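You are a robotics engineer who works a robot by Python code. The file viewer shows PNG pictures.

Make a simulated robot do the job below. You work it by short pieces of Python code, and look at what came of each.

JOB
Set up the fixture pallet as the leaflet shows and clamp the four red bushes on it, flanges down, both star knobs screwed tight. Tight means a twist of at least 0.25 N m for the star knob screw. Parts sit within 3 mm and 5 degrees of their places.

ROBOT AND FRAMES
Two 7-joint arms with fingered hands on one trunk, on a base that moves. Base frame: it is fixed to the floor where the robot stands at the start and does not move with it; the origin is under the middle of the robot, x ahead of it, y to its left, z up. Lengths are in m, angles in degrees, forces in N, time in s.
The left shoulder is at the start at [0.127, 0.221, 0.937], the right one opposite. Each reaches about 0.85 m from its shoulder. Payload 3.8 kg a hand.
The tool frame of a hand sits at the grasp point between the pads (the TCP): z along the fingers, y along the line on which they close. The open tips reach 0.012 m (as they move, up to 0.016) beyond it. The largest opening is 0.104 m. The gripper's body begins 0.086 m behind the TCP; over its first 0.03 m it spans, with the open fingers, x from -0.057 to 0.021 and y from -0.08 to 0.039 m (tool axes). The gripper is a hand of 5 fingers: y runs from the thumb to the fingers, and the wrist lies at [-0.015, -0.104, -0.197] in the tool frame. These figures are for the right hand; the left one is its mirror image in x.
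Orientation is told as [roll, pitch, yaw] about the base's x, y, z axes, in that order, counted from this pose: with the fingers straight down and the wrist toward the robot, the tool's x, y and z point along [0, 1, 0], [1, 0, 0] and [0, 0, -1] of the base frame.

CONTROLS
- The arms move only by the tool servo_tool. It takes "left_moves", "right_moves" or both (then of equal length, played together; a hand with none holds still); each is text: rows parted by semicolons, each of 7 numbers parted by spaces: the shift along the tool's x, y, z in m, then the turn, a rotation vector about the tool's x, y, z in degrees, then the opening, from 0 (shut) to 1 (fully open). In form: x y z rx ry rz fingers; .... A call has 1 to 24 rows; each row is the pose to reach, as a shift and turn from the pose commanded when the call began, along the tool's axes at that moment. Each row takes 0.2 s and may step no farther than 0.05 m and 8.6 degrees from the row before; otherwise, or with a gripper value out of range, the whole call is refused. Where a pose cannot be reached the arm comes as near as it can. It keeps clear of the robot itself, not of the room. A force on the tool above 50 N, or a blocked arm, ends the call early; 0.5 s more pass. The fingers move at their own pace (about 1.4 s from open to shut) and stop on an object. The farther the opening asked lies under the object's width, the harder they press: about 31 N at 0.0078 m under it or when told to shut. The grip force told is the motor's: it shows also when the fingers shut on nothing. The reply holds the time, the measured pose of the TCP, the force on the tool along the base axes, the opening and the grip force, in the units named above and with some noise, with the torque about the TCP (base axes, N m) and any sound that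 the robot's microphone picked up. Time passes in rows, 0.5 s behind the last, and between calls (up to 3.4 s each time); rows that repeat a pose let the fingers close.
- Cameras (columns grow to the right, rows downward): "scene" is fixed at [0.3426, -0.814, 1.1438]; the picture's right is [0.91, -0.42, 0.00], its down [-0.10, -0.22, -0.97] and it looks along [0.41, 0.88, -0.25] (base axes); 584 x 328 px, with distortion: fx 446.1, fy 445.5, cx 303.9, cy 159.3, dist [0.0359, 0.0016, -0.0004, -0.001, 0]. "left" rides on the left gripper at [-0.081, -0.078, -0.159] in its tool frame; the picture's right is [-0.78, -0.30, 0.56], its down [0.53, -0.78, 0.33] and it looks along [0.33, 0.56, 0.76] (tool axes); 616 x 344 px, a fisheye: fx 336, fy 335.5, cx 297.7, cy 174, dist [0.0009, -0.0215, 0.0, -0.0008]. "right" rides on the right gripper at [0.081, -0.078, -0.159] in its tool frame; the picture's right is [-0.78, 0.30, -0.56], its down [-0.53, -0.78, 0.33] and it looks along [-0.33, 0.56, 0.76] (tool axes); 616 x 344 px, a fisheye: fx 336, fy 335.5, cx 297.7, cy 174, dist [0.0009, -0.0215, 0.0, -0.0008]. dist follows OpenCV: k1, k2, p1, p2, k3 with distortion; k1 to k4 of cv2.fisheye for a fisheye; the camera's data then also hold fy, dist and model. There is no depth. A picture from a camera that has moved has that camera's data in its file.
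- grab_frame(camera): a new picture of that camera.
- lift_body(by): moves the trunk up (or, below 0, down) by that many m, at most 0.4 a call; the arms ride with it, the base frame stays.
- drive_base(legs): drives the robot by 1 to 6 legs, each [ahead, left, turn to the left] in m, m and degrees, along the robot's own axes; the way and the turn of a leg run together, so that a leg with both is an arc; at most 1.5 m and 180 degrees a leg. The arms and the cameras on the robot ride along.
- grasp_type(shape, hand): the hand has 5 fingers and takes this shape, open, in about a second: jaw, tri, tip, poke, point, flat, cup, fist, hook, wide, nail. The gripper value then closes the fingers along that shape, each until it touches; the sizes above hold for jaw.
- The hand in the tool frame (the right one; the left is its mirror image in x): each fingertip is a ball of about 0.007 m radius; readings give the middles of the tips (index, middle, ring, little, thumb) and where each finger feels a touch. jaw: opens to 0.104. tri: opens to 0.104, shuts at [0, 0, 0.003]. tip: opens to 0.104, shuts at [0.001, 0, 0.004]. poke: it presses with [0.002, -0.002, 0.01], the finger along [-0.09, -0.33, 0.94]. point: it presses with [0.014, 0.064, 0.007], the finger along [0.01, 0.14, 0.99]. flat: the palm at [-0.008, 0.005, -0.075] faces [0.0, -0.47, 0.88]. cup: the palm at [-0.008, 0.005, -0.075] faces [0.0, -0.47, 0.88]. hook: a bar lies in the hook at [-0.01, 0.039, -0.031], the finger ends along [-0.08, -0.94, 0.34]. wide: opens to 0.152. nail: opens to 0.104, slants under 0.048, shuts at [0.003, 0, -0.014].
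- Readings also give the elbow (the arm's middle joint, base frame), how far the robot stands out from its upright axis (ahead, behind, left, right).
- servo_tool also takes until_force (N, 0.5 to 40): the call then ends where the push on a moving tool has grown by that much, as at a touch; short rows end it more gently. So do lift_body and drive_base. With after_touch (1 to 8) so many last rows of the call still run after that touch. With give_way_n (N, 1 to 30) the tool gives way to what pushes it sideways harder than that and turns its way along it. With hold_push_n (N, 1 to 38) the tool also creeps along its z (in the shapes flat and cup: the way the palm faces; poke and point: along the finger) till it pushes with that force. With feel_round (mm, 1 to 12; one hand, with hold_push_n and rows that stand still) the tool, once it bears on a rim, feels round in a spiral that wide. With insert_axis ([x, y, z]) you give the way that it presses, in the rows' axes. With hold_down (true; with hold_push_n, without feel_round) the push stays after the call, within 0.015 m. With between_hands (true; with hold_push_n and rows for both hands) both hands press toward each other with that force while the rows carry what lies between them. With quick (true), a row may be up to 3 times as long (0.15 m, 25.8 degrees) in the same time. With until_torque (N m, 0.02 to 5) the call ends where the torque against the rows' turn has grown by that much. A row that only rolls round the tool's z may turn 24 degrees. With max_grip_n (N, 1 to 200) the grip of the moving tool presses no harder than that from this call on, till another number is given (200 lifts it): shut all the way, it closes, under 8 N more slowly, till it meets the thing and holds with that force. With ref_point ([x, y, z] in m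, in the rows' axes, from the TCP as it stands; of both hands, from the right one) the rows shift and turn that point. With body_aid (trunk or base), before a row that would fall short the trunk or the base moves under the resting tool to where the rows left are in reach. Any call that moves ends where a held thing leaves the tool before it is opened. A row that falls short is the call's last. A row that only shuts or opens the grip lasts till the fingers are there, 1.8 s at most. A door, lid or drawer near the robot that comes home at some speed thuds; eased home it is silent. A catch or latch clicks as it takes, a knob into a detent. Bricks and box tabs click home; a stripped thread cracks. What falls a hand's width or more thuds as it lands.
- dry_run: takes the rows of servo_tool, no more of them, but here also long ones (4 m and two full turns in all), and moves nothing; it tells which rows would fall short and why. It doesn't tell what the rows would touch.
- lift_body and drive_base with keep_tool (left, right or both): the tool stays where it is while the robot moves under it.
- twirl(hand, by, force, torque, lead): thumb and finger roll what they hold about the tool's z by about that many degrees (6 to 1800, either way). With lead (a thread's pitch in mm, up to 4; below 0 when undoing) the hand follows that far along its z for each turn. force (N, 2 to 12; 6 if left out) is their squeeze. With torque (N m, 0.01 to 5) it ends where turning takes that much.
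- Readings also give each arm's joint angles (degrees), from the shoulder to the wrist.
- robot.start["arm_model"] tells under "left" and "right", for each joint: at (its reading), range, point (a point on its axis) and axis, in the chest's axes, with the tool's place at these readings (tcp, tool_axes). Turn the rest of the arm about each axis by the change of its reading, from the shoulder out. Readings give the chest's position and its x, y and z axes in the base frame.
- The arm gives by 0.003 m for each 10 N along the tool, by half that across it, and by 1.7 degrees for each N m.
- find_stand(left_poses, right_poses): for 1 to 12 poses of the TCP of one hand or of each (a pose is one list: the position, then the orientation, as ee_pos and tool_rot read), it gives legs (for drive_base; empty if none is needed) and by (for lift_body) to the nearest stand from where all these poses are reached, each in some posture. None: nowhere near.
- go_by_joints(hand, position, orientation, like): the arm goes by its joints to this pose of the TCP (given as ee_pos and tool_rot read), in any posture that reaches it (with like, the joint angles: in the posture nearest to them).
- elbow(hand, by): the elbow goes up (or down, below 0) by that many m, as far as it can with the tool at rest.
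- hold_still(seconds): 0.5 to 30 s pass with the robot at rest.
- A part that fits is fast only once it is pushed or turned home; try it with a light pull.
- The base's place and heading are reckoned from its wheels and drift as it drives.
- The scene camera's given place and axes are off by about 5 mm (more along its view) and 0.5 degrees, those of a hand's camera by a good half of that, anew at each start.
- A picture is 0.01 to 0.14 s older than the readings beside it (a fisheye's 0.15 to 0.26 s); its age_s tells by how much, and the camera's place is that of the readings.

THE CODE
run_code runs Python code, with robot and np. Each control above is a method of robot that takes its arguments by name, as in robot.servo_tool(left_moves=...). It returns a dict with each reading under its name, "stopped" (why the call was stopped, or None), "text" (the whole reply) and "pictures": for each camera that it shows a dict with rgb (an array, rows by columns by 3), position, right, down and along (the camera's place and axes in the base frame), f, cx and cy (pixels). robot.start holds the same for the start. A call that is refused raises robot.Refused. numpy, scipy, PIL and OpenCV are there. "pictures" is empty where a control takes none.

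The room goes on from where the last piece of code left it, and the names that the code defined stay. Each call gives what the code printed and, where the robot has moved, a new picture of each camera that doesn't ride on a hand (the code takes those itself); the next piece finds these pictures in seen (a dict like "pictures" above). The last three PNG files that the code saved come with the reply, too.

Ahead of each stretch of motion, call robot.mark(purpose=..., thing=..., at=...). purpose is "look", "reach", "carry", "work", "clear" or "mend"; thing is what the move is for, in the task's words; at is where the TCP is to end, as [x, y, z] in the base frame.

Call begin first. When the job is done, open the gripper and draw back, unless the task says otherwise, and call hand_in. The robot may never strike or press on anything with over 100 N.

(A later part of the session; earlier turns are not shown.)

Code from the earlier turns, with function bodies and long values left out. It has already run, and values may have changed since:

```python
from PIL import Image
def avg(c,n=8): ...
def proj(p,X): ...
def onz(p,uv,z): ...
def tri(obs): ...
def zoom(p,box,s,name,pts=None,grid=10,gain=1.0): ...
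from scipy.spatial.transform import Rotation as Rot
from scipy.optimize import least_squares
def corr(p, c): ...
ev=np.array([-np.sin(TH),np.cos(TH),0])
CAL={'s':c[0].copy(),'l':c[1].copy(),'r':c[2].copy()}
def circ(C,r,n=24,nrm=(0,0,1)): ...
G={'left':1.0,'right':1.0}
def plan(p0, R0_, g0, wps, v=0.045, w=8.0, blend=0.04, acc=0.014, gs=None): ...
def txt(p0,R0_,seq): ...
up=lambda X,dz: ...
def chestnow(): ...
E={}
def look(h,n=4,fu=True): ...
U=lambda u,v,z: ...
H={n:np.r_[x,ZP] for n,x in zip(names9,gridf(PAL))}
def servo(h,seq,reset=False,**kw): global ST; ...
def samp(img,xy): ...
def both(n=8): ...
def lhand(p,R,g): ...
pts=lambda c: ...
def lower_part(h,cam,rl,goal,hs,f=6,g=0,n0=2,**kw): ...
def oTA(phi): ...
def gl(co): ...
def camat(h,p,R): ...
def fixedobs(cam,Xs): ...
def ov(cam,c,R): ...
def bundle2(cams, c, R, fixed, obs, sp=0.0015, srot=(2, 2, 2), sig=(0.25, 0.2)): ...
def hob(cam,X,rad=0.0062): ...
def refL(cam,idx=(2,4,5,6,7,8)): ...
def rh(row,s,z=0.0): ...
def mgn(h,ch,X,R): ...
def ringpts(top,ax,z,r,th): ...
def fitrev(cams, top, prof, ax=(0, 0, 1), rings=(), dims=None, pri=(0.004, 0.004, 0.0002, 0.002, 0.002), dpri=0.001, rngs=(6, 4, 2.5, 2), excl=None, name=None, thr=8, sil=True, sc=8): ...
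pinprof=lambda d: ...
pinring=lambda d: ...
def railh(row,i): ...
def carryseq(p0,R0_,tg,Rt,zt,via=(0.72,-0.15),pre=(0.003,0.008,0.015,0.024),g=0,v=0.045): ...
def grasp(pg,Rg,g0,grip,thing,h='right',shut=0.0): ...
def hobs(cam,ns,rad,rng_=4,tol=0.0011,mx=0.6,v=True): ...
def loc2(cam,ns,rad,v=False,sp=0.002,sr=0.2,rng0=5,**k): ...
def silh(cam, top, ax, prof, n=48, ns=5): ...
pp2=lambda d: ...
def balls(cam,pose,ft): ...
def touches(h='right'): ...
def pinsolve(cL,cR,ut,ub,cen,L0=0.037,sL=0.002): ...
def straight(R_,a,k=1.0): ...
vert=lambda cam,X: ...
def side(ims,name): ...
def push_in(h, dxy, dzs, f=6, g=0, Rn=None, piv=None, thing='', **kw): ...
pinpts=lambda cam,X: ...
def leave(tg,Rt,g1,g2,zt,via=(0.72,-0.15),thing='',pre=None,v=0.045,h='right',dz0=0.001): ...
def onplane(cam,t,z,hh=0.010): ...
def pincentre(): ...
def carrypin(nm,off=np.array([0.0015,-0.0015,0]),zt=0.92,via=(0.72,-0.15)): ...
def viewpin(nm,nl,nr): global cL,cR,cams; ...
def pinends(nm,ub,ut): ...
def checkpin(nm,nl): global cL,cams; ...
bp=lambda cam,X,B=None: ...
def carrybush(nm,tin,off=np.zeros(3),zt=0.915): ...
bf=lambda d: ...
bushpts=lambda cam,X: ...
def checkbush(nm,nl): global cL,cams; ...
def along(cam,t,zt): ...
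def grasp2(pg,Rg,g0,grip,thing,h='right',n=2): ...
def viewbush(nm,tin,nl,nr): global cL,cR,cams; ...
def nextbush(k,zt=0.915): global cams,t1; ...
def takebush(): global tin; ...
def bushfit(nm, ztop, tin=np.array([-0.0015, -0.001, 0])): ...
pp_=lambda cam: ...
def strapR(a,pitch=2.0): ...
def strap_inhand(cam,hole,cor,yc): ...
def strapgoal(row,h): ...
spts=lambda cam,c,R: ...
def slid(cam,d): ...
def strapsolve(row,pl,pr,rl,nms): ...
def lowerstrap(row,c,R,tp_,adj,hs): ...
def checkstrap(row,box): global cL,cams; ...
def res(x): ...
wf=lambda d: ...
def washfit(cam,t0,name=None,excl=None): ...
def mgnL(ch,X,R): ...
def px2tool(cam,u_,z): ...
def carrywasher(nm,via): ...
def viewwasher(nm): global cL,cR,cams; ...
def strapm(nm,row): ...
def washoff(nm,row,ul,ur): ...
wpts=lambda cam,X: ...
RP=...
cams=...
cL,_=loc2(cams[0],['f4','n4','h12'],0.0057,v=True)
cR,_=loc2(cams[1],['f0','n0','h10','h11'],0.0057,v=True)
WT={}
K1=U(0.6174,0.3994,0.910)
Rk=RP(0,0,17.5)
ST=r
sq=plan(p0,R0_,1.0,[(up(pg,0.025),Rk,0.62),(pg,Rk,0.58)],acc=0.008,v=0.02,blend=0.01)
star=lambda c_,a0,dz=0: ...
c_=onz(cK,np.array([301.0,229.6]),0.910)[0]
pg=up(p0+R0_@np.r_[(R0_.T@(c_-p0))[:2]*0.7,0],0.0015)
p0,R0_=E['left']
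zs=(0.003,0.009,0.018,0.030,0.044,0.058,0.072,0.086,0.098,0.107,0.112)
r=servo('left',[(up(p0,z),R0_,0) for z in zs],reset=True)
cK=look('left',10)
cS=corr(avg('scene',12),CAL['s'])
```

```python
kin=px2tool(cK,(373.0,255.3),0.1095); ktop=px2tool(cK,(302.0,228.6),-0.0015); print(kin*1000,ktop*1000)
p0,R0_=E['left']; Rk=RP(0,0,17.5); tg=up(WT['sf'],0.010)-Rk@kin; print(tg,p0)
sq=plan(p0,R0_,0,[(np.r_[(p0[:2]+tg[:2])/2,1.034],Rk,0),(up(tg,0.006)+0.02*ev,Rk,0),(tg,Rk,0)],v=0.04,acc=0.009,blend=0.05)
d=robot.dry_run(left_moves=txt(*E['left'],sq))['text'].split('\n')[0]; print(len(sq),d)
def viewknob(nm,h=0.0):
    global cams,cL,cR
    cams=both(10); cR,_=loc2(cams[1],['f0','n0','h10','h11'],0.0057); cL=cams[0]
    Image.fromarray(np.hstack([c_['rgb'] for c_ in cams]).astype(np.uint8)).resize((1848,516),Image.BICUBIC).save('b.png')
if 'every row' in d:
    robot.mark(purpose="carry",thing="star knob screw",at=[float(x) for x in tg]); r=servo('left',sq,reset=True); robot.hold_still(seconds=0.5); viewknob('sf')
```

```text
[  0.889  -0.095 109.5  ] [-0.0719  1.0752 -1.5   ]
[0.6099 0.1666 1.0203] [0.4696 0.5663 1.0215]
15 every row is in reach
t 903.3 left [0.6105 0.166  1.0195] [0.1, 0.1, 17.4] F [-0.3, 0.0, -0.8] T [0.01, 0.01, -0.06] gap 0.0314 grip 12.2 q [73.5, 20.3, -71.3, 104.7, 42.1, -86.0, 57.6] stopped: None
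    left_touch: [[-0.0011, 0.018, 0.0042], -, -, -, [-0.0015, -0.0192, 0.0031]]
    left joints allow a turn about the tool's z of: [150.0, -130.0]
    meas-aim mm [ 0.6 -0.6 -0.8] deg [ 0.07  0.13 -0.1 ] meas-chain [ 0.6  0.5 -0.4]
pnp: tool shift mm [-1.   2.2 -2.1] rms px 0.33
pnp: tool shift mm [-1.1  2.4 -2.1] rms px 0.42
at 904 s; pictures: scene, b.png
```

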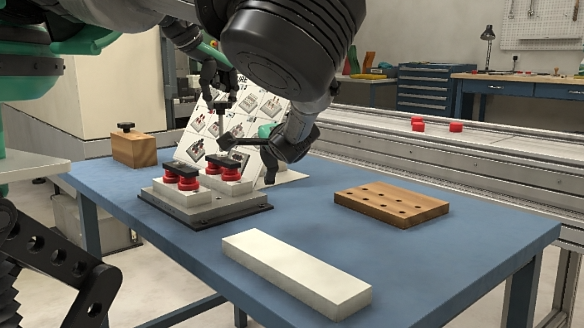

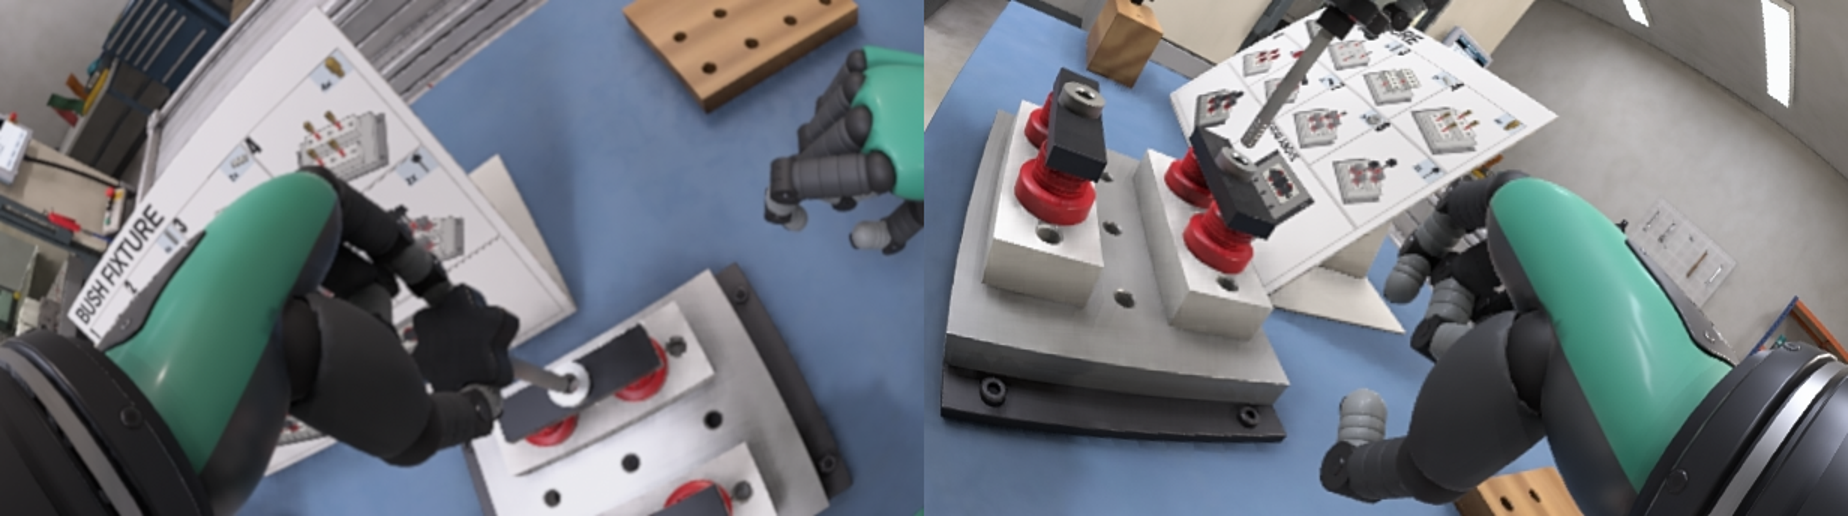

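```python
cL,_=loc2(cams[0],['f0','n0','h10','h11','h12'],0.006,v=True)
tip0=up(WT['sf'],0.010)
def shank(cam,t,a=np.array([0,0,1.]),zs=(0,0.03,0.06,0.083)): return np.vstack([proj(cam,circ(t+a*z,0.005,10,a)) for z in zs])
wp=lambda cam,nm:np.vstack([proj(cam,circ(WT[nm],0.013,20)),proj(cam,circ(WT[nm],0.0061,12))])
side([zoom(cL,(335,225,405,285),11,'z0.png',pts=np.vstack([shank(cL,tip0),wp(cL,'sf')]),grid=5,gain=1.2),zoom(cR,(190,0,300,125),6,'z0.png',pts=np.vstack([shank(cR,tip0),wp(cR,'sf')]),grid=10,gain=1.2)],'z0.png')
```

```text
pnp: tool shift mm [-0.9  1.8 -1.1] rms px 0.35
   f0 [ 0.5 -0.8] 6.6 0.2 40 
   n0 [-0.   0.3] 6.4 0.25 40 
   h10 [-0.   0.3] 6.2 0.29 40 
   h11 [-0.   0.1] 6.5 0.13 40 
   h12 [-0.4 -0.1] 6.4 0.22 40 
pnp: tool shift mm [-0.9  1.8 -1. ] rms px 0.38
at 904 s; pictures: z0.png
```

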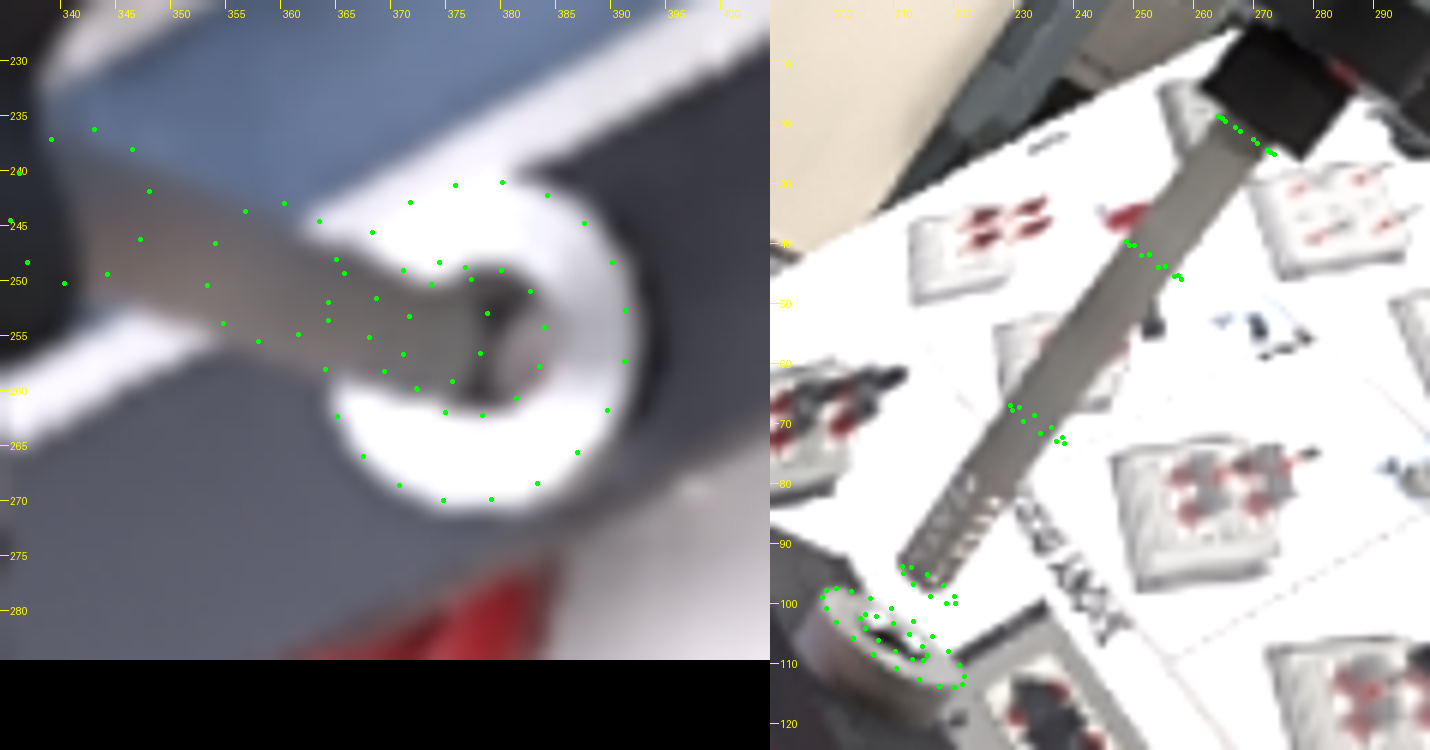

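```python
def edgefit(cams,t0,zr,rad=0.005,rng=(4,2.5,2),pa=0.03,v=True):
    # shank axis from its two outline edges; zr: per camera (zlo,zhi) above the tip
    x=np.zeros(5)
    def ax(x): a=np.r_[x[2:4],1.]; return t0+np.r_[x[:2],0],a/np.linalg.norm(a)
    def pts(x,cam,zs):
        t,a=ax(x); C=t+zs[:,None]*a; n_=np.cross(a,C-cam['position']); n_/=np.linalg.norm(n_,axis=1,keepdims=True); return np.vstack([C+n_*(rad+x[4]),C-n_*(rad+x[4])]),np.vstack([C,C])
    for rg in rng:
        dat=[]
        for cam,(a_,b_) in zip(cams,zr):
            zs=np.linspace(a_,b_,30); P,C=pts(x,cam,zs); u0=proj(cam,P); tg=proj(cam,P+ax(x)[1]*0.001)-u0; tg/=np.linalg.norm(tg,axis=1,keepdims=True); nr=np.c_[tg[:,1],-tg[:,0]]
            s_=np.arange(-rg-1,rg+1.01,0.25); pr=samp(cam['rgb'].astype(np.float32),u0[:,None]+s_[None,:,None]*nr[:,None]); gr=np.linalg.norm(pr[:,6:]-pr[:,:-6],axis=2); sm=s_[3:-3]; i=gr.argmax(1); ar=np.arange(len(i))
            ok=(gr[ar,i]>10)&(i>0)&(i<len(sm)-1)&(u0[:,1]>4); dat.append((zs,ok,u0+sm[i,None]*nr,nr))
        res=lambda x:np.concatenate([((proj(cam,pts(x,cam,zs)[0])-u_)*nr).sum(1)[ok]/0.5 for cam,(zs,ok,u_,nr) in zip(cams,dat)]+[x/np.array([0.004,0.004,pa,pa,0.0005])])
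        so=least_squares(res,x,x_scale=[.001,.001,.03,.03,.001],loss='cauchy'); x=so.x
    if v: print('edgefit',(x[:2]*1000).round(1),'tilt',np.degrees(x[2:4]).round(2),'rad',round((rad+x[4])*1000,2),'n',len(so.fun)-5,'inl',(np.abs(so.fun[:-5])<1.2).sum())
    return ax(x)
t,a=edgefit([cL,cR],tip0,[(0.003,0.055),(0.003,0.08)])
X,e=tri([(cL,np.array([373.0,255.3])),(cR,np.array([214.2,95.3]))]); print((X-WT['sf'])*1000,e)
print('tip-washer',(t-WT['sf'])*1000,'f2-washer',(H['f2']-WT['sf'])*1000,'h21-washer',(H['h21']-WT['sf'])*1000,(H['h01']-WT['sf'])*1000)
Xk,e=tri([(cL,np.array([302.0,228.6])),(cR,proj(cR,t+a*0.111)[0])]); print('knob top',(Xk-WT['sf'])*1000,e)
for nm in ('sf',):
    tw,_,_=fitrev([cL,cR],WT[nm],[(0,0.013),(-0.008,0.013)],rings=[(0,0.013)],pri=(0.002,0.002,0.0003,0.002,0.002),rngs=(2.5,2,1.5))
side([zoom(cL,(335,225,405,285),11,'z0.png',pts=np.vstack([shank(cL,t,a),wp(cL,'sf')]),grid=5,gain=1.0),zoom(cR,(190,0,300,125),6,'z0.png',pts=np.vstack([shank(cR,t,a),wp(cR,'sf')]),grid=10,gain=1.0)],'z0.png')
```

```text
edgefit [-2.  -0.5] tilt [0.82 0.01] rad 4.7 n 115 inl 99
[-1.6286  0.3735 10.5167] [[-0.0, 0.7], [0.6, 0.3]]
tip-washer [-1.9513 -0.4774 10.    ] f2-washer [ -1.0093   0.8097 -48.6645] h21-washer [ -1.0093   0.8097 -74.6645] [-100.6376  -29.0264  -74.6645]
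knob top [ -0.1432  -0.4494 121.0301] [[-0.0, 0.4], [0.2, 0.1]]
fitrev: shift [-0.4 -0.4 -0. ] tilt [-0. -0.] dims [] n 161 inl 136
at 904 s; pictures: z0.png
```

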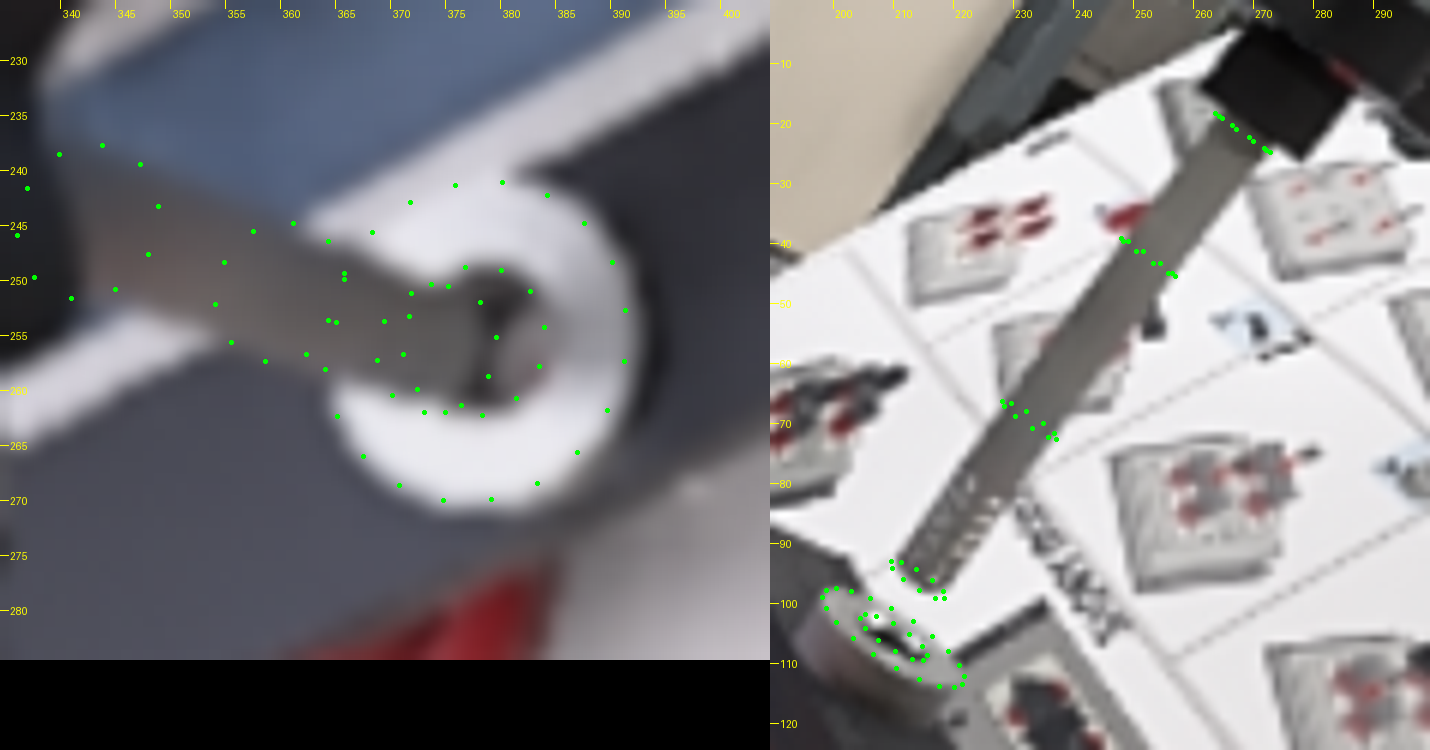

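```python
p0,R0_=E['left']; piv=R0_.T@(t-cL['tool'][0]); print(piv*1000)
Rn=Rot.from_rotvec(np.cross(a,[0,0,1.])).as_matrix()@R0_
goal=WT['sf']+np.array([-0.0006,0.0001,0]); d=goal-t
r=push_in('left',d,(0.002,0.006,0.011,0.016,0.022,0.03,0.04,0.05,0.057,0.063,0.07,0.077,0.082,0.086,0.089),f=3,Rn=Rn,piv=piv,thing='star knob screw')
print(r['left_fingertips']); print([l for l in r['text'].split('\n') if 'sound' in l.lower() or 'heard' in l.lower()])
robot.hold_still(seconds=0.5); viewknob('sf')
```

```text
[  0.189   -1.4787 108.869 ]
t 908.1 left [0.609  0.1677 0.9314] [-0.3, -0.6, 17.4] F [-1.2, 0.2, -0.1] T [-0.02, 0.0, 0.02] gap 0.0324 grip 12.3 q [65.7, 21.8, -77.4, 102.3, 33.1, -76.4, 59.9] stopped: None
    left_touch: [[-0.0008, 0.0163, 0.0042], -, -, -, [0.0008, -0.021, 0.0033]]
    left joints allow a turn about the tool's z of: [140.0, -130.0]
    meas-aim mm [-0.5  1.9 -0.2] deg [-0.17  0.3   0.02] meas-chain [-0.5  1.8  0.5]
went down mm 89.20886038334363
[[-0.0015, 0.0207, 0.0038], [0.009, -0.0033, -0.0594], [0.0253, -0.0041, -0.0667], [0.037, -0.0066, -0.0714], [0.0001, -0.0251, 0.0026]]
[]
pnp: tool shift mm [-0.7  1.7 -1.4] rms px 0.32
pnp: tool shift mm [-0.9  1.7 -1.5] rms px 0.37
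at 909 s; pictures: scene, b.png
```

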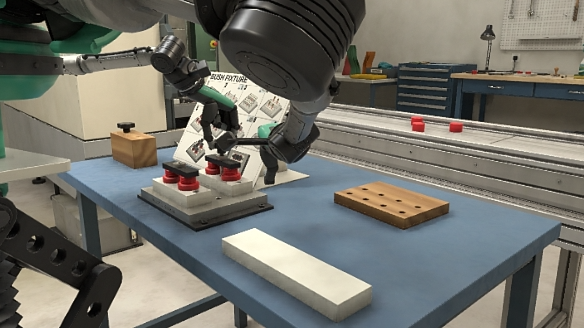

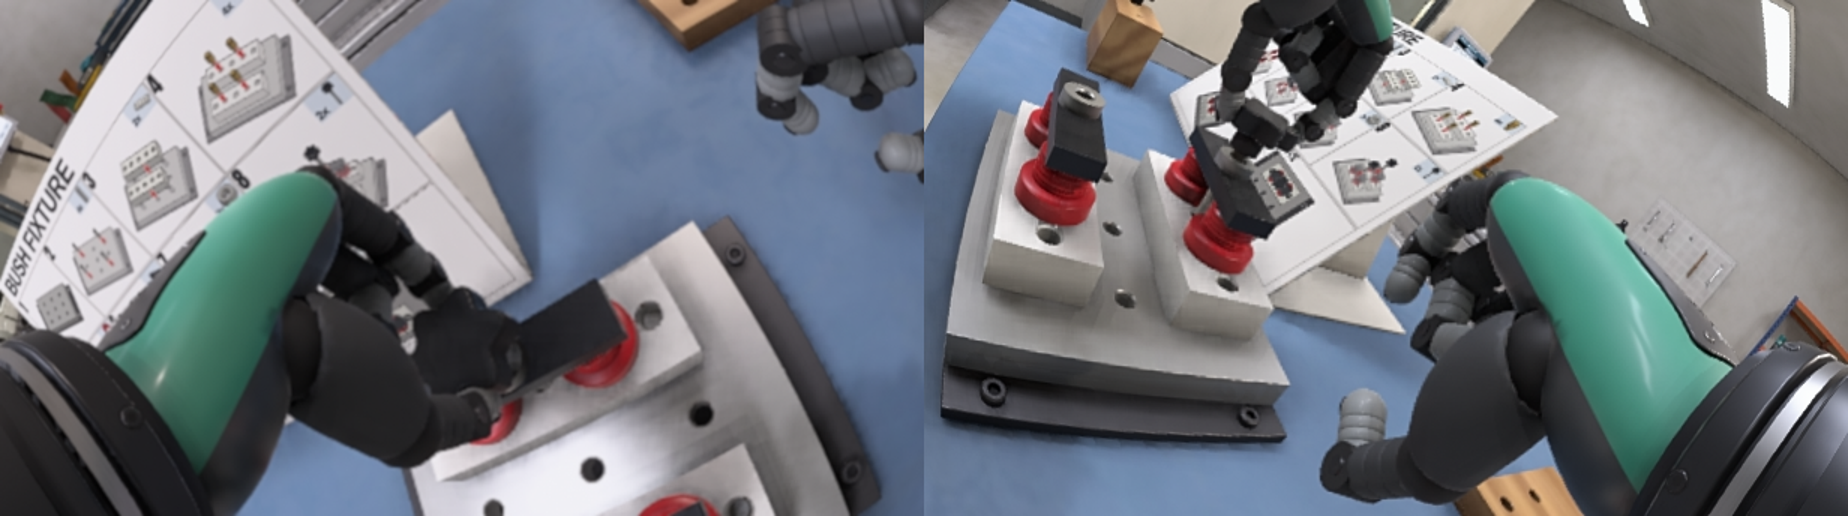

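```python
def hubview(nm,box=None,name='z0.png',zs=(0.004,),sc=12):
    u_=proj(cR,up(WT[nm],0.012))[0].astype(int)
    pts=np.vstack([wp(cR,nm)]+[proj(cR,circ(up(WT[nm],z),0.0098,20)) for z in zs])
    return zoom(cR,(max(u_[0]-38,0),max(u_[1]-38,0),u_[0]+38,u_[1]+38),sc,name,pts=pts,grid=5,gain=1.6)
hubview('sf',zs=(0.005,))
```

```text
at 909 s; pictures: z0.png
```

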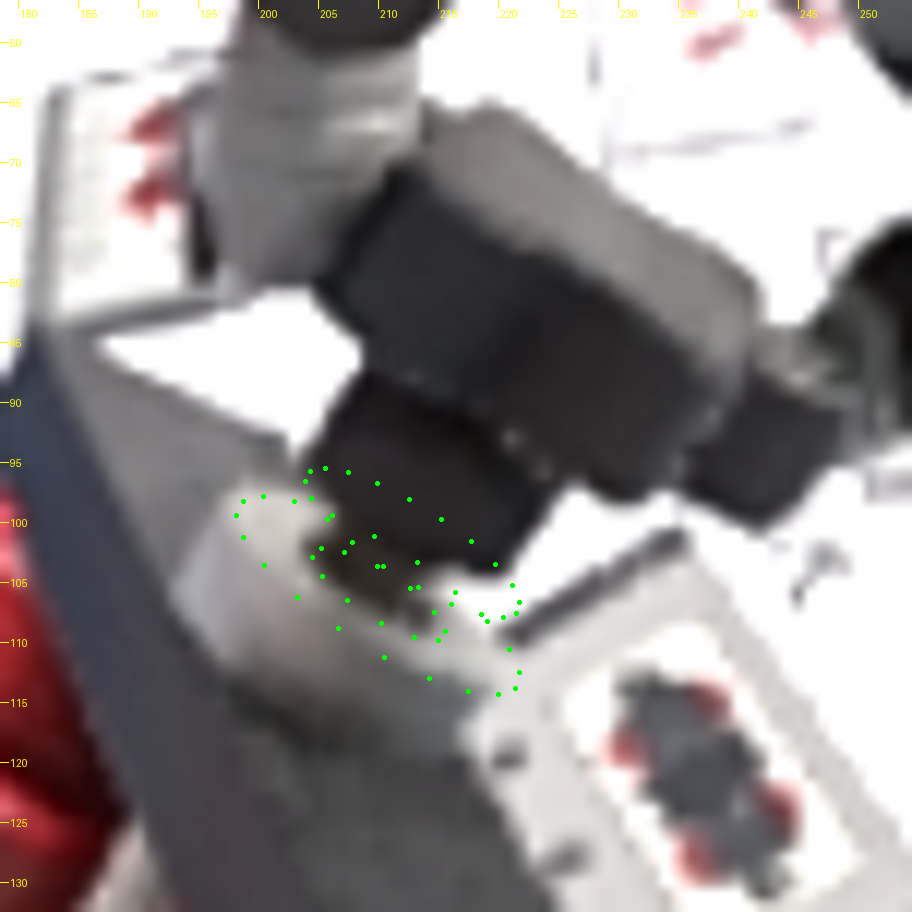

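```python
r=push_in('left',np.zeros(2),(0.0015,0.003,0.0045,0.006),f=2.5,thing='star knob screw')
print(r['text'])
viewknob('sf'); hubview('sf',zs=(0.005,))
```

```text
t 909.6 left [0.609  0.1678 0.9312] [-0.4, -0.5, 17.4] F [-0.8, 0.2, 1.3] T [-0.02, -0.02, 0.02] gap 0.0324 grip 11.9 q [65.6, 21.9, -77.3, 102.3, 33.0, -76.3, 59.8] stopped: stopped in row 3 (left hand): the force on the tool changed by as much as was asked; the commanded pose now lies on the row's line, as far along as the tool got
    left_touch: [[-0.0009, 0.017, 0.0025], -, -, -, [0.0, -0.0208, 0.0021]]
    left joints allow a turn about the tool's z of: [140.0, -130.0]
    stopped in row 3 (left hand): the force on the tool changed by as much as was asked; the commanded pose now lies on the row's line, as far along as the tool got
    meas-aim mm [-0.3  2.2  4.8] deg [-0.04  0.17 -0.01] meas-chain None
went down mm 1.2434047130464032
time_s: 909.6
left_ee_pos: [0.609, 0.1678, 0.9312]
left_tool_rot: [-0.4, -0.5, 17.4]
left_force: [-0.8, 0.2, 1.3]
left_ft_torque: [-0.02, -0.02, 0.02]
left_finger_gap: 0.0324
left_gripper_force: 11.9
left_shape: tip
left_fingertips: [[-0.0015, 0.0207, 0.0038], [0.009, -0.0033, -0.0594], [0.0253, -0.0041, -0.0667], [0.037, -0.0066, -0.0714], [0.0001, -0.0251, 0.0026]]
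left_touch: [[-0.0009, 0.017, 0.0025], -, -, -, [0.0, -0.0208, 0.0021]]
left_joint angles: [65.6, 21.9, -77.3, 102.3, 33.0, -76.3, 59.8]
left_elbow: [0.2333, 0.3433, 1.1016]
right_ee_pos: [0.653, 0.0052, 0.9093]
right_tool_rot: [2.2, -35.5, 76.0]
right_force: [-0.3, 0.3, -0.2]
right_ft_torque: [0.0, 0.03, 0.02]
right_finger_gap: 0.0378
right_gripper_force: 0.1
right_shape: nail
right_fingertips: [[0.0015, 0.0257, -0.014], [-0.0094, -0.0022, -0.0475], [-0.0251, -0.0075, -0.0547], [-0.0355, -0.0084, -0.0625], [0.0011, -0.0268, -0.0151]]
right_joint angles: [-19.6, 78.7, -12.7, 119.4, 17.7, 10.2, 42.4]
right_elbow: [0.5073, -0.4619, 1.159]
left joints allow a turn about the tool's z of: [140.0, -130.0]
trunk travel left (down, up): [-0.303, 0.154]
robot x, y, heading: [0.1879, -0.0631, 35.5]
stands out: [0.528, 0.378, 0.366, 0.579]
chest position: [0.1762, -0.075, 1.2319]
chest axes: [[0.8102, 0.5826, -0.0639], [-0.5838, 0.8119, -0.0001], [0.0518, 0.0373, 0.998]]
stopped in row 3 (left hand): the force on the tool changed by as much as was asked; the commanded pose now lies on the row's line, as far along as the tool got
pnp: tool shift mm [-1.1  2.5 -2.5] rms px 0.5
pnp: tool shift mm [-1.1  2.  -2. ] rms px 0.37
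at 910 s; pictures: scene, b.png, z0.png
```

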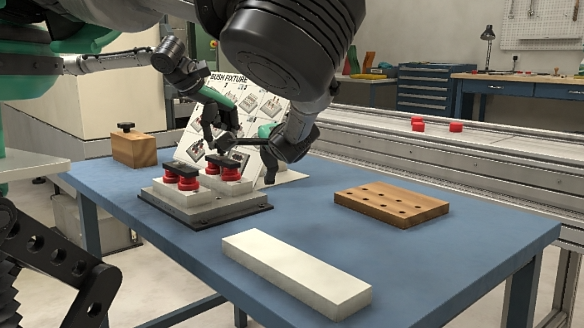

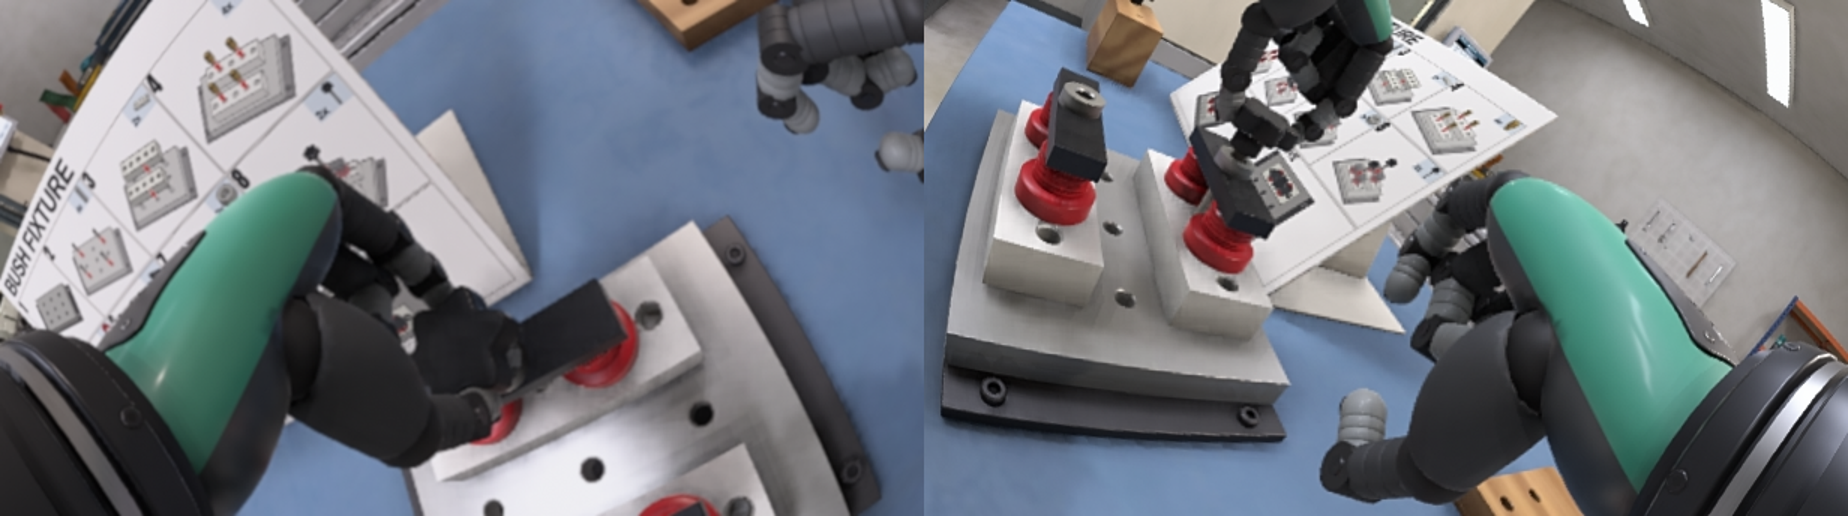

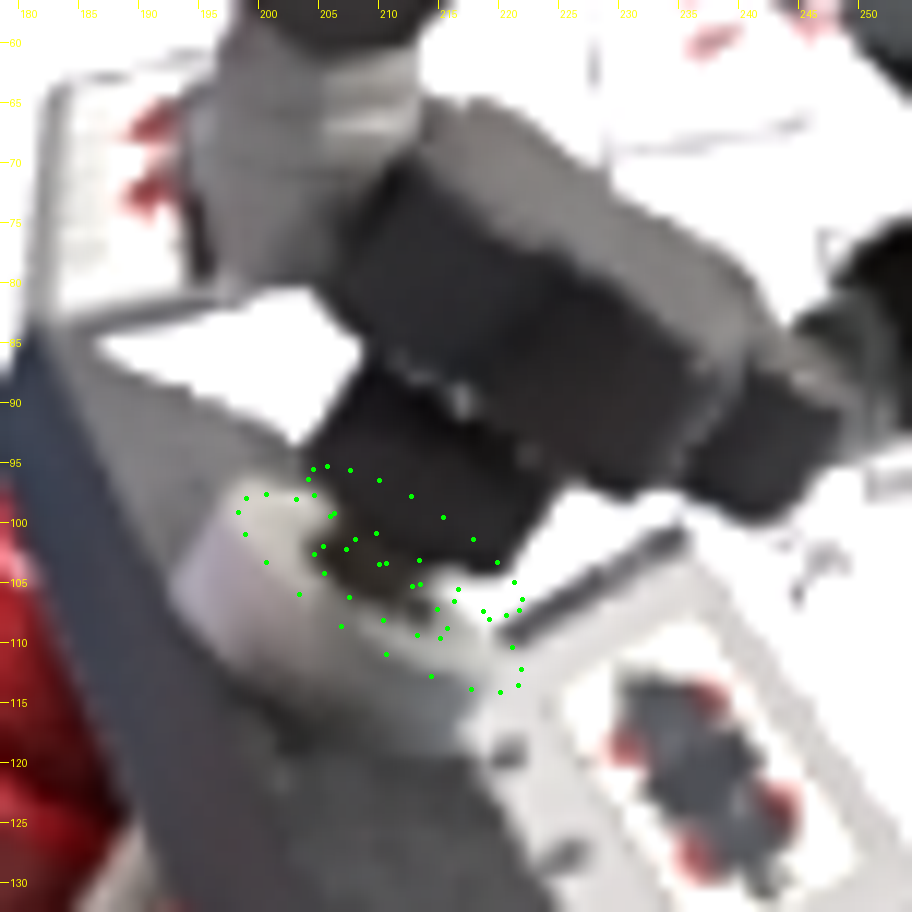

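```python
p0,R0_=E['left']
robot.mark(purpose="work",thing="star knob screw",at=[float(x) for x in up(p0,-0.007)])
r=servo('left',[(p0+R0_@np.array([-0.0003,-0.0015,0]),R0_,0)],reset=True); print(r['left_fingertips'][0],r['left_fingertips'][4])
def tw(by,**k):
    global ST
    r=robot.twirl(hand='left',by=by,**k); ST=r
    print('\n'.join(l for l in r['text'].split('\n') if not l.startswith(('right','chest','stands','robot x','trunk','left_elbow','left_shape'))))
    return r
r=tw(360,force=6,torque=0.33,lead=1.5)
robot.hold_still(seconds=0.5)
viewknob('sf'); hubview('sf',zs=(0.005,))
```

```text
t 910.0 left [0.6088 0.1678 0.9314] [-0.3, -0.5, 17.4] F [2.0, 1.8, -1.3] T [0.0, -0.04, -0.05] gap 0.0323 grip 11.4 q [65.6, 21.9, -77.3, 102.4, 33.0, -76.4, 59.9] stopped: None
    left_touch: [[-0.0007, 0.0168, 0.0038], -, -, -, [-0.0006, -0.0208, 0.0026]]
    left joints allow a turn about the tool's z of: [140.0, -130.0]
    meas-aim mm [ 1.   2.9 -0.9] deg [0.07 0.2  0.02] meas-chain [ 1.   2.9 -0.9]
[-0.0015, 0.0207, 0.0038] [0.0001, -0.0251, 0.0026]
time_s: 934.4
left_ee_pos: [0.6094, 0.1655, 0.9291]
left_tool_rot: [-0.3, -0.5, 17.4]
left_force: [0.2, 0.1, -0.1]
left_ft_torque: [0.0, 0.01, -0.03]
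left_finger_gap: 0.0402
left_gripper_force: 0.0
left_fingertips: [[-0.0015, 0.0265, 0.004], [0.0078, -0.0032, -0.0518], [0.0261, -0.0059, -0.0595], [0.0361, -0.0068, -0.065], [0.0009, -0.0297, 0.0039]]
left_joint angles: [65.4, 21.8, -77.4, 102.4, 32.8, -76.4, 60.0]
fingers rolled: 359.0
strokes: 12
pnp: tool shift mm [-1.   2.  -1.6] rms px 0.35
pnp: tool shift mm [-1.   2.1 -1.7] rms px 0.34
at 935 s; pictures: scene, b.png, z0.png
```

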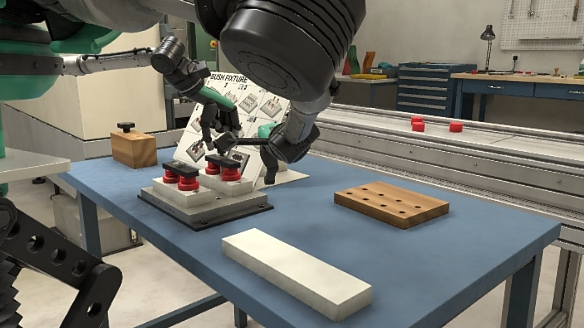

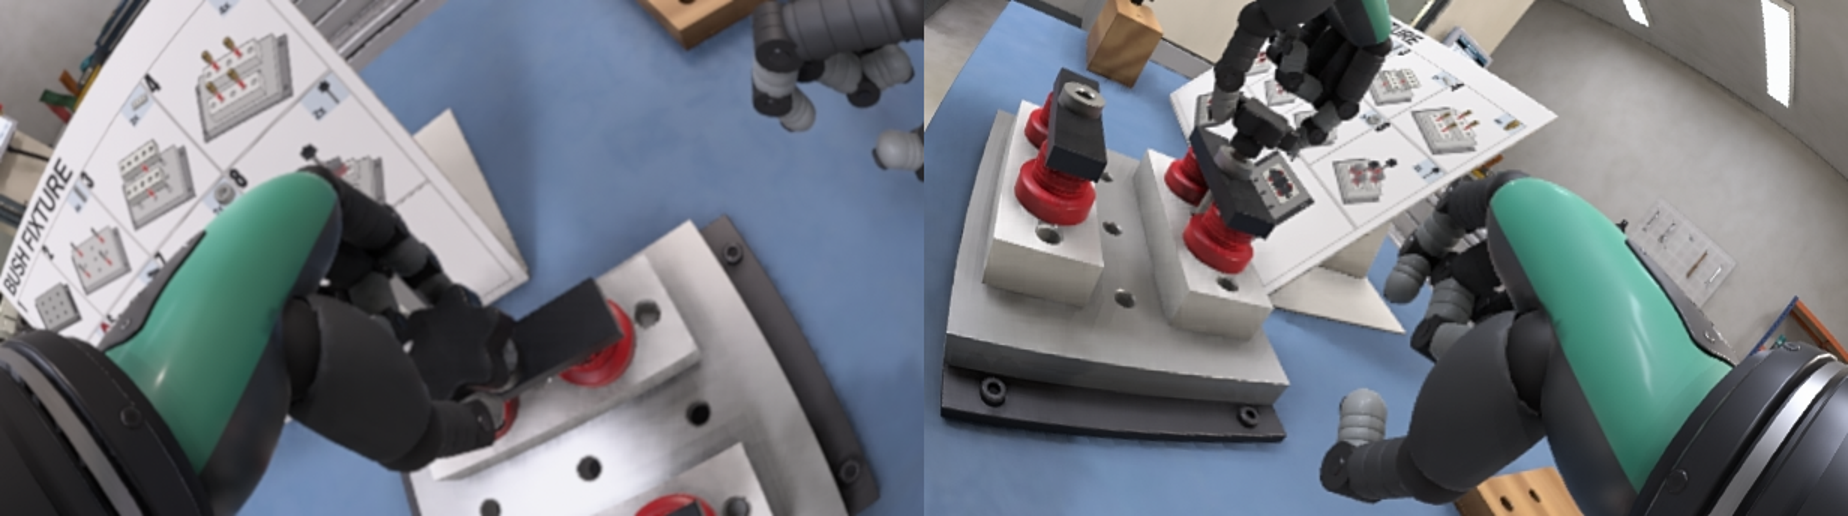

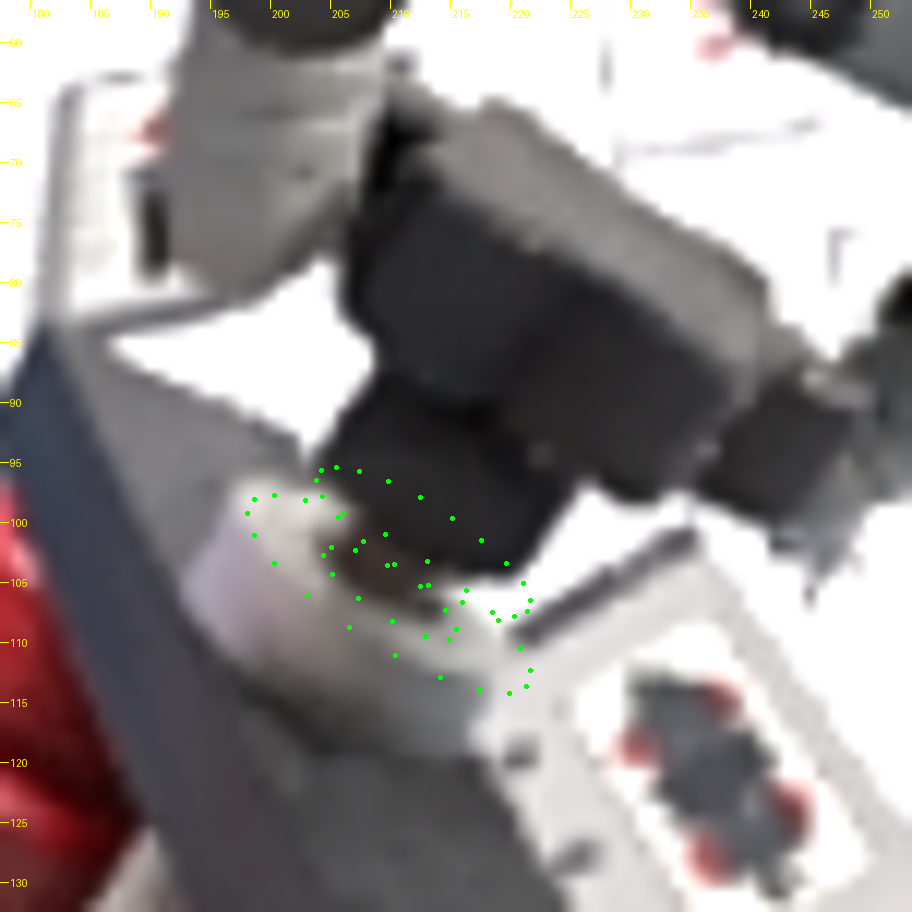

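```python
cL,_=loc2(cams[0],['f0','h10','h11','h12'],0.0062,v=True)
Kc=np.r_[H['f2'][:2],WT['sf'][2]+0.007+0.0275]
zoom(cL,(255,170,355,290),8,'z0.png',pts=proj(cL,star(Kc,17.5)),grid=10,gain=2.5)
print(cL['tool'][0],E['left'][0])
p0,R0_=E['left']; ch=chestnow()
for nm in ('sf','sn'):
    print(nm,[(y,round(float(mgnL(ch,up(H[nm],0.037),RP(0,0,y))))) for y in range(-150,121,15)])
sq=[(p0,RP(0,0,y),0.6) for y in list(np.arange(37,98,20))+list(np.arange(77,-124,-20))]
print(robot.dry_run(left_moves=txt(*E['left'],sq))['text'][:700])
```

```text
pnp: tool shift mm [-0.9  1.4 -1.4] rms px 0.48
   f0 [-0.1 -0.8] 6.6 0.3 40 
   h10 [0.2 0.3] 6.2 0.23 40 
   h11 [-0.2  0.2] 6.6 0.14 40 
pnp: tool shift mm [-0.9  1.4 -1.5] rms px 0.5
[0.6078 0.1671 0.929 ] [0.6087 0.1657 0.9305]
sf [(-150, -99), (-135, -99), (-120, 13), (-105, 24), (-90, 32), (-75, 39), (-60, 45), (-45, 48), (-30, 49), (-15, 46), (0, 43), (15, 43), (30, 41), (45, 34), (60, 26), (75, 22), (90, 15), (105, 10), (120, 8)]
sn [(-150, 20), (-135, 28), (-120, 35), (-105, 42), (-90, 48), (-75, 44), (-60, 37), (-45, 31), (-30, 26), (-15, 22), (0, 20), (15, 19), (30, 21), (45, 24), (60, 19), (75, 12), (90, 12), (105, 8), (120, 0)]
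every row is in reach
left fingertips at the last pose, as now bent (base frame): [[0.594, 0.143, 0.926], [0.618, 0.165, 0.977], [0.633, 0.158, 0.985], [0.643, 0.153, 0.992], [0.624, 0.19, 0.927]]
at 935 s; pictures: scene, z0.png
```

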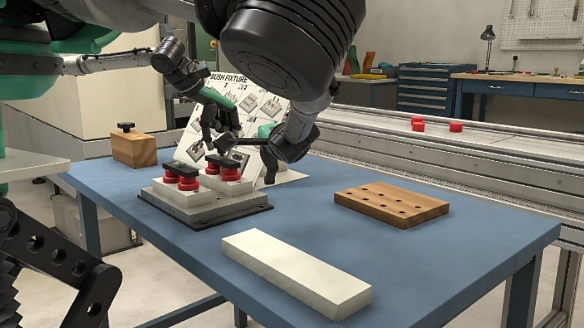

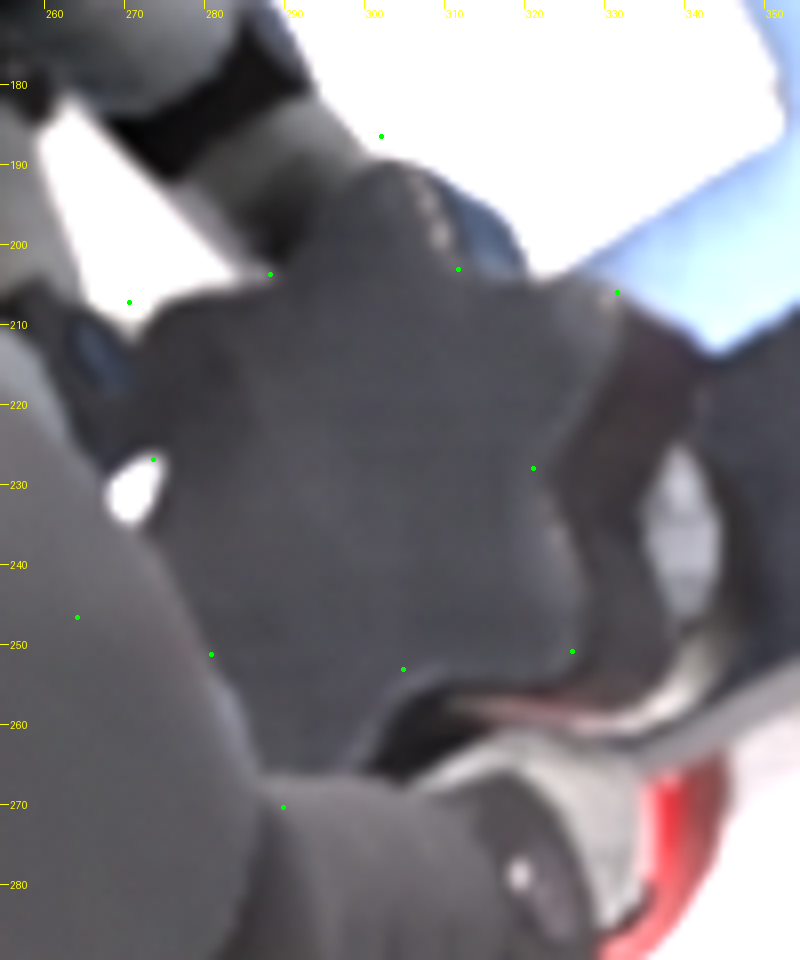

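```python
kref=px2tool(cK,(302.0,228.6),-0.0015)[:2]-np.array([-0.0007,-0.001])   # camera reading minus true place when pinched freely
ztop=cL['tool'][0][2]-0.9345; kc=px2tool(cams[0],(299.2,228.8),ztop); print('top z in tool',ztop*1000,'centre',(kc[:2]-kref)*1000,kc*1000)
p0,R0_=E['left']; PIV=np.array([-0.0007,-0.001,0])
AX=p0+R0_@np.r_[kc[:2]-kref,0]; print(AX,H['f2'])
```

```text
top z in tool -5.466652882360701 centre [-0.9977 -2.2212] [-0.3697 -0.146  -5.4667]
[0.6069 0.1641 0.9305] [0.6086 0.1682 0.8521]
at 935 s; pictures: none, as the robot has not moved
```

```python
p0,R0_=E['left']; PIV=np.array([-0.0007,-0.0004,0]); AX=(p0+R0_@np.array([-0.0008,-0.0013,0]))[:2]
def kp(yaw,z): R_=RP(0,0,yaw); return np.r_[AX,z]-R_@PIV,R_
def yaws(a,b,mx=22,e=8):
    L_=abs(b-a); N=1
    while True:
        st=np.minimum(mx,e*np.minimum(np.arange(1,N+1),np.arange(N,0,-1)))
        if st.sum()>=L_: break
        N+=1
    return a+np.sign(b-a)*np.cumsum(st)*L_/st.sum()
zk=p0[2]+0.0028
r=servo('left',[(*kp(17.5,zk),0.39),(*kp(17.5,zk),0.0),(*kp(17.5,zk),0.0)],max_grip_n=12); print(r['left_fingertips'][0],r['left_fingertips'][4])
sq=[(*kp(y,zk),0) for y in yaws(17.5,-102.5,mx=16,e=6)]
r=servo('left',sq,hold_push_n=2,until_torque=0.3); print(len(sq),r['left_fingertips'][0],r['left_fingertips'][4]); print([l for l in r['text'].split('\n') if not l.startswith(('left','right','chest','stands','robot x','trunk'))])
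robot.hold_still(seconds=0.5); viewknob('sf'); hubview('sf',zs=(0.005,))
```

```text
t 936.3 left [0.6086 0.1658 0.9323] [0.0, -0.1, 17.4] F [-0.4, 0.2, -0.9] T [-0.02, 0.02, 0.0] gap 0.0342 grip 10.0 q [65.7, 21.6, -77.3, 102.4, 33.3, -77.2, 59.8] stopped: None
    left_mean force: [-0.29, 0.49, 0.03]
    left_touch: [[-0.0005, 0.0187, 0.0042], -, -, -, [0.0003, -0.02, 0.0033]]
    left joints allow a turn about the tool's z of: [140.0, -120.0]
    meas-aim mm [ 0.7  0.5 -1. ] deg [ 0.03 -0.1  -0.1 ] meas-chain [ 1.6  1.2 -2.8]
[-0.0001, 0.0227, 0.0038] [-0.0001, -0.0221, 0.0032]
t 938.8 left [0.6088 0.1652 0.9306] [0.3, 0.0, -102.5] F [-1.9, 3.8, 1.6] T [0.02, 0.02, 0.04] gap 0.0306 grip 11.9 q [74.9, 2.3, -72.2, 48.3, 101.7, -92.6, -94.5] stopped: None
    left_touch: [[-0.0004, 0.0173, 0.0041], -, -, -, [-0.0011, -0.0198, 0.0023]]
    left joints allow a turn about the tool's z of: [20.0, -240.0]
    meas-aim mm [ 0.5  1.2 -2.7] deg [-0.06 -0.29  0.  ] meas-chain None
10 [0.0, 0.0212, 0.0045] [-0.003, -0.0238, 0.0032]
['time_s: 938.8']
pnp: tool shift mm [-0.7  1.7 -1.4] rms px 0.27
pnp: tool shift mm [-0.7  1.8 -1.4] rms px 0.26
at 939 s; pictures: scene, b.png, z0.png
```

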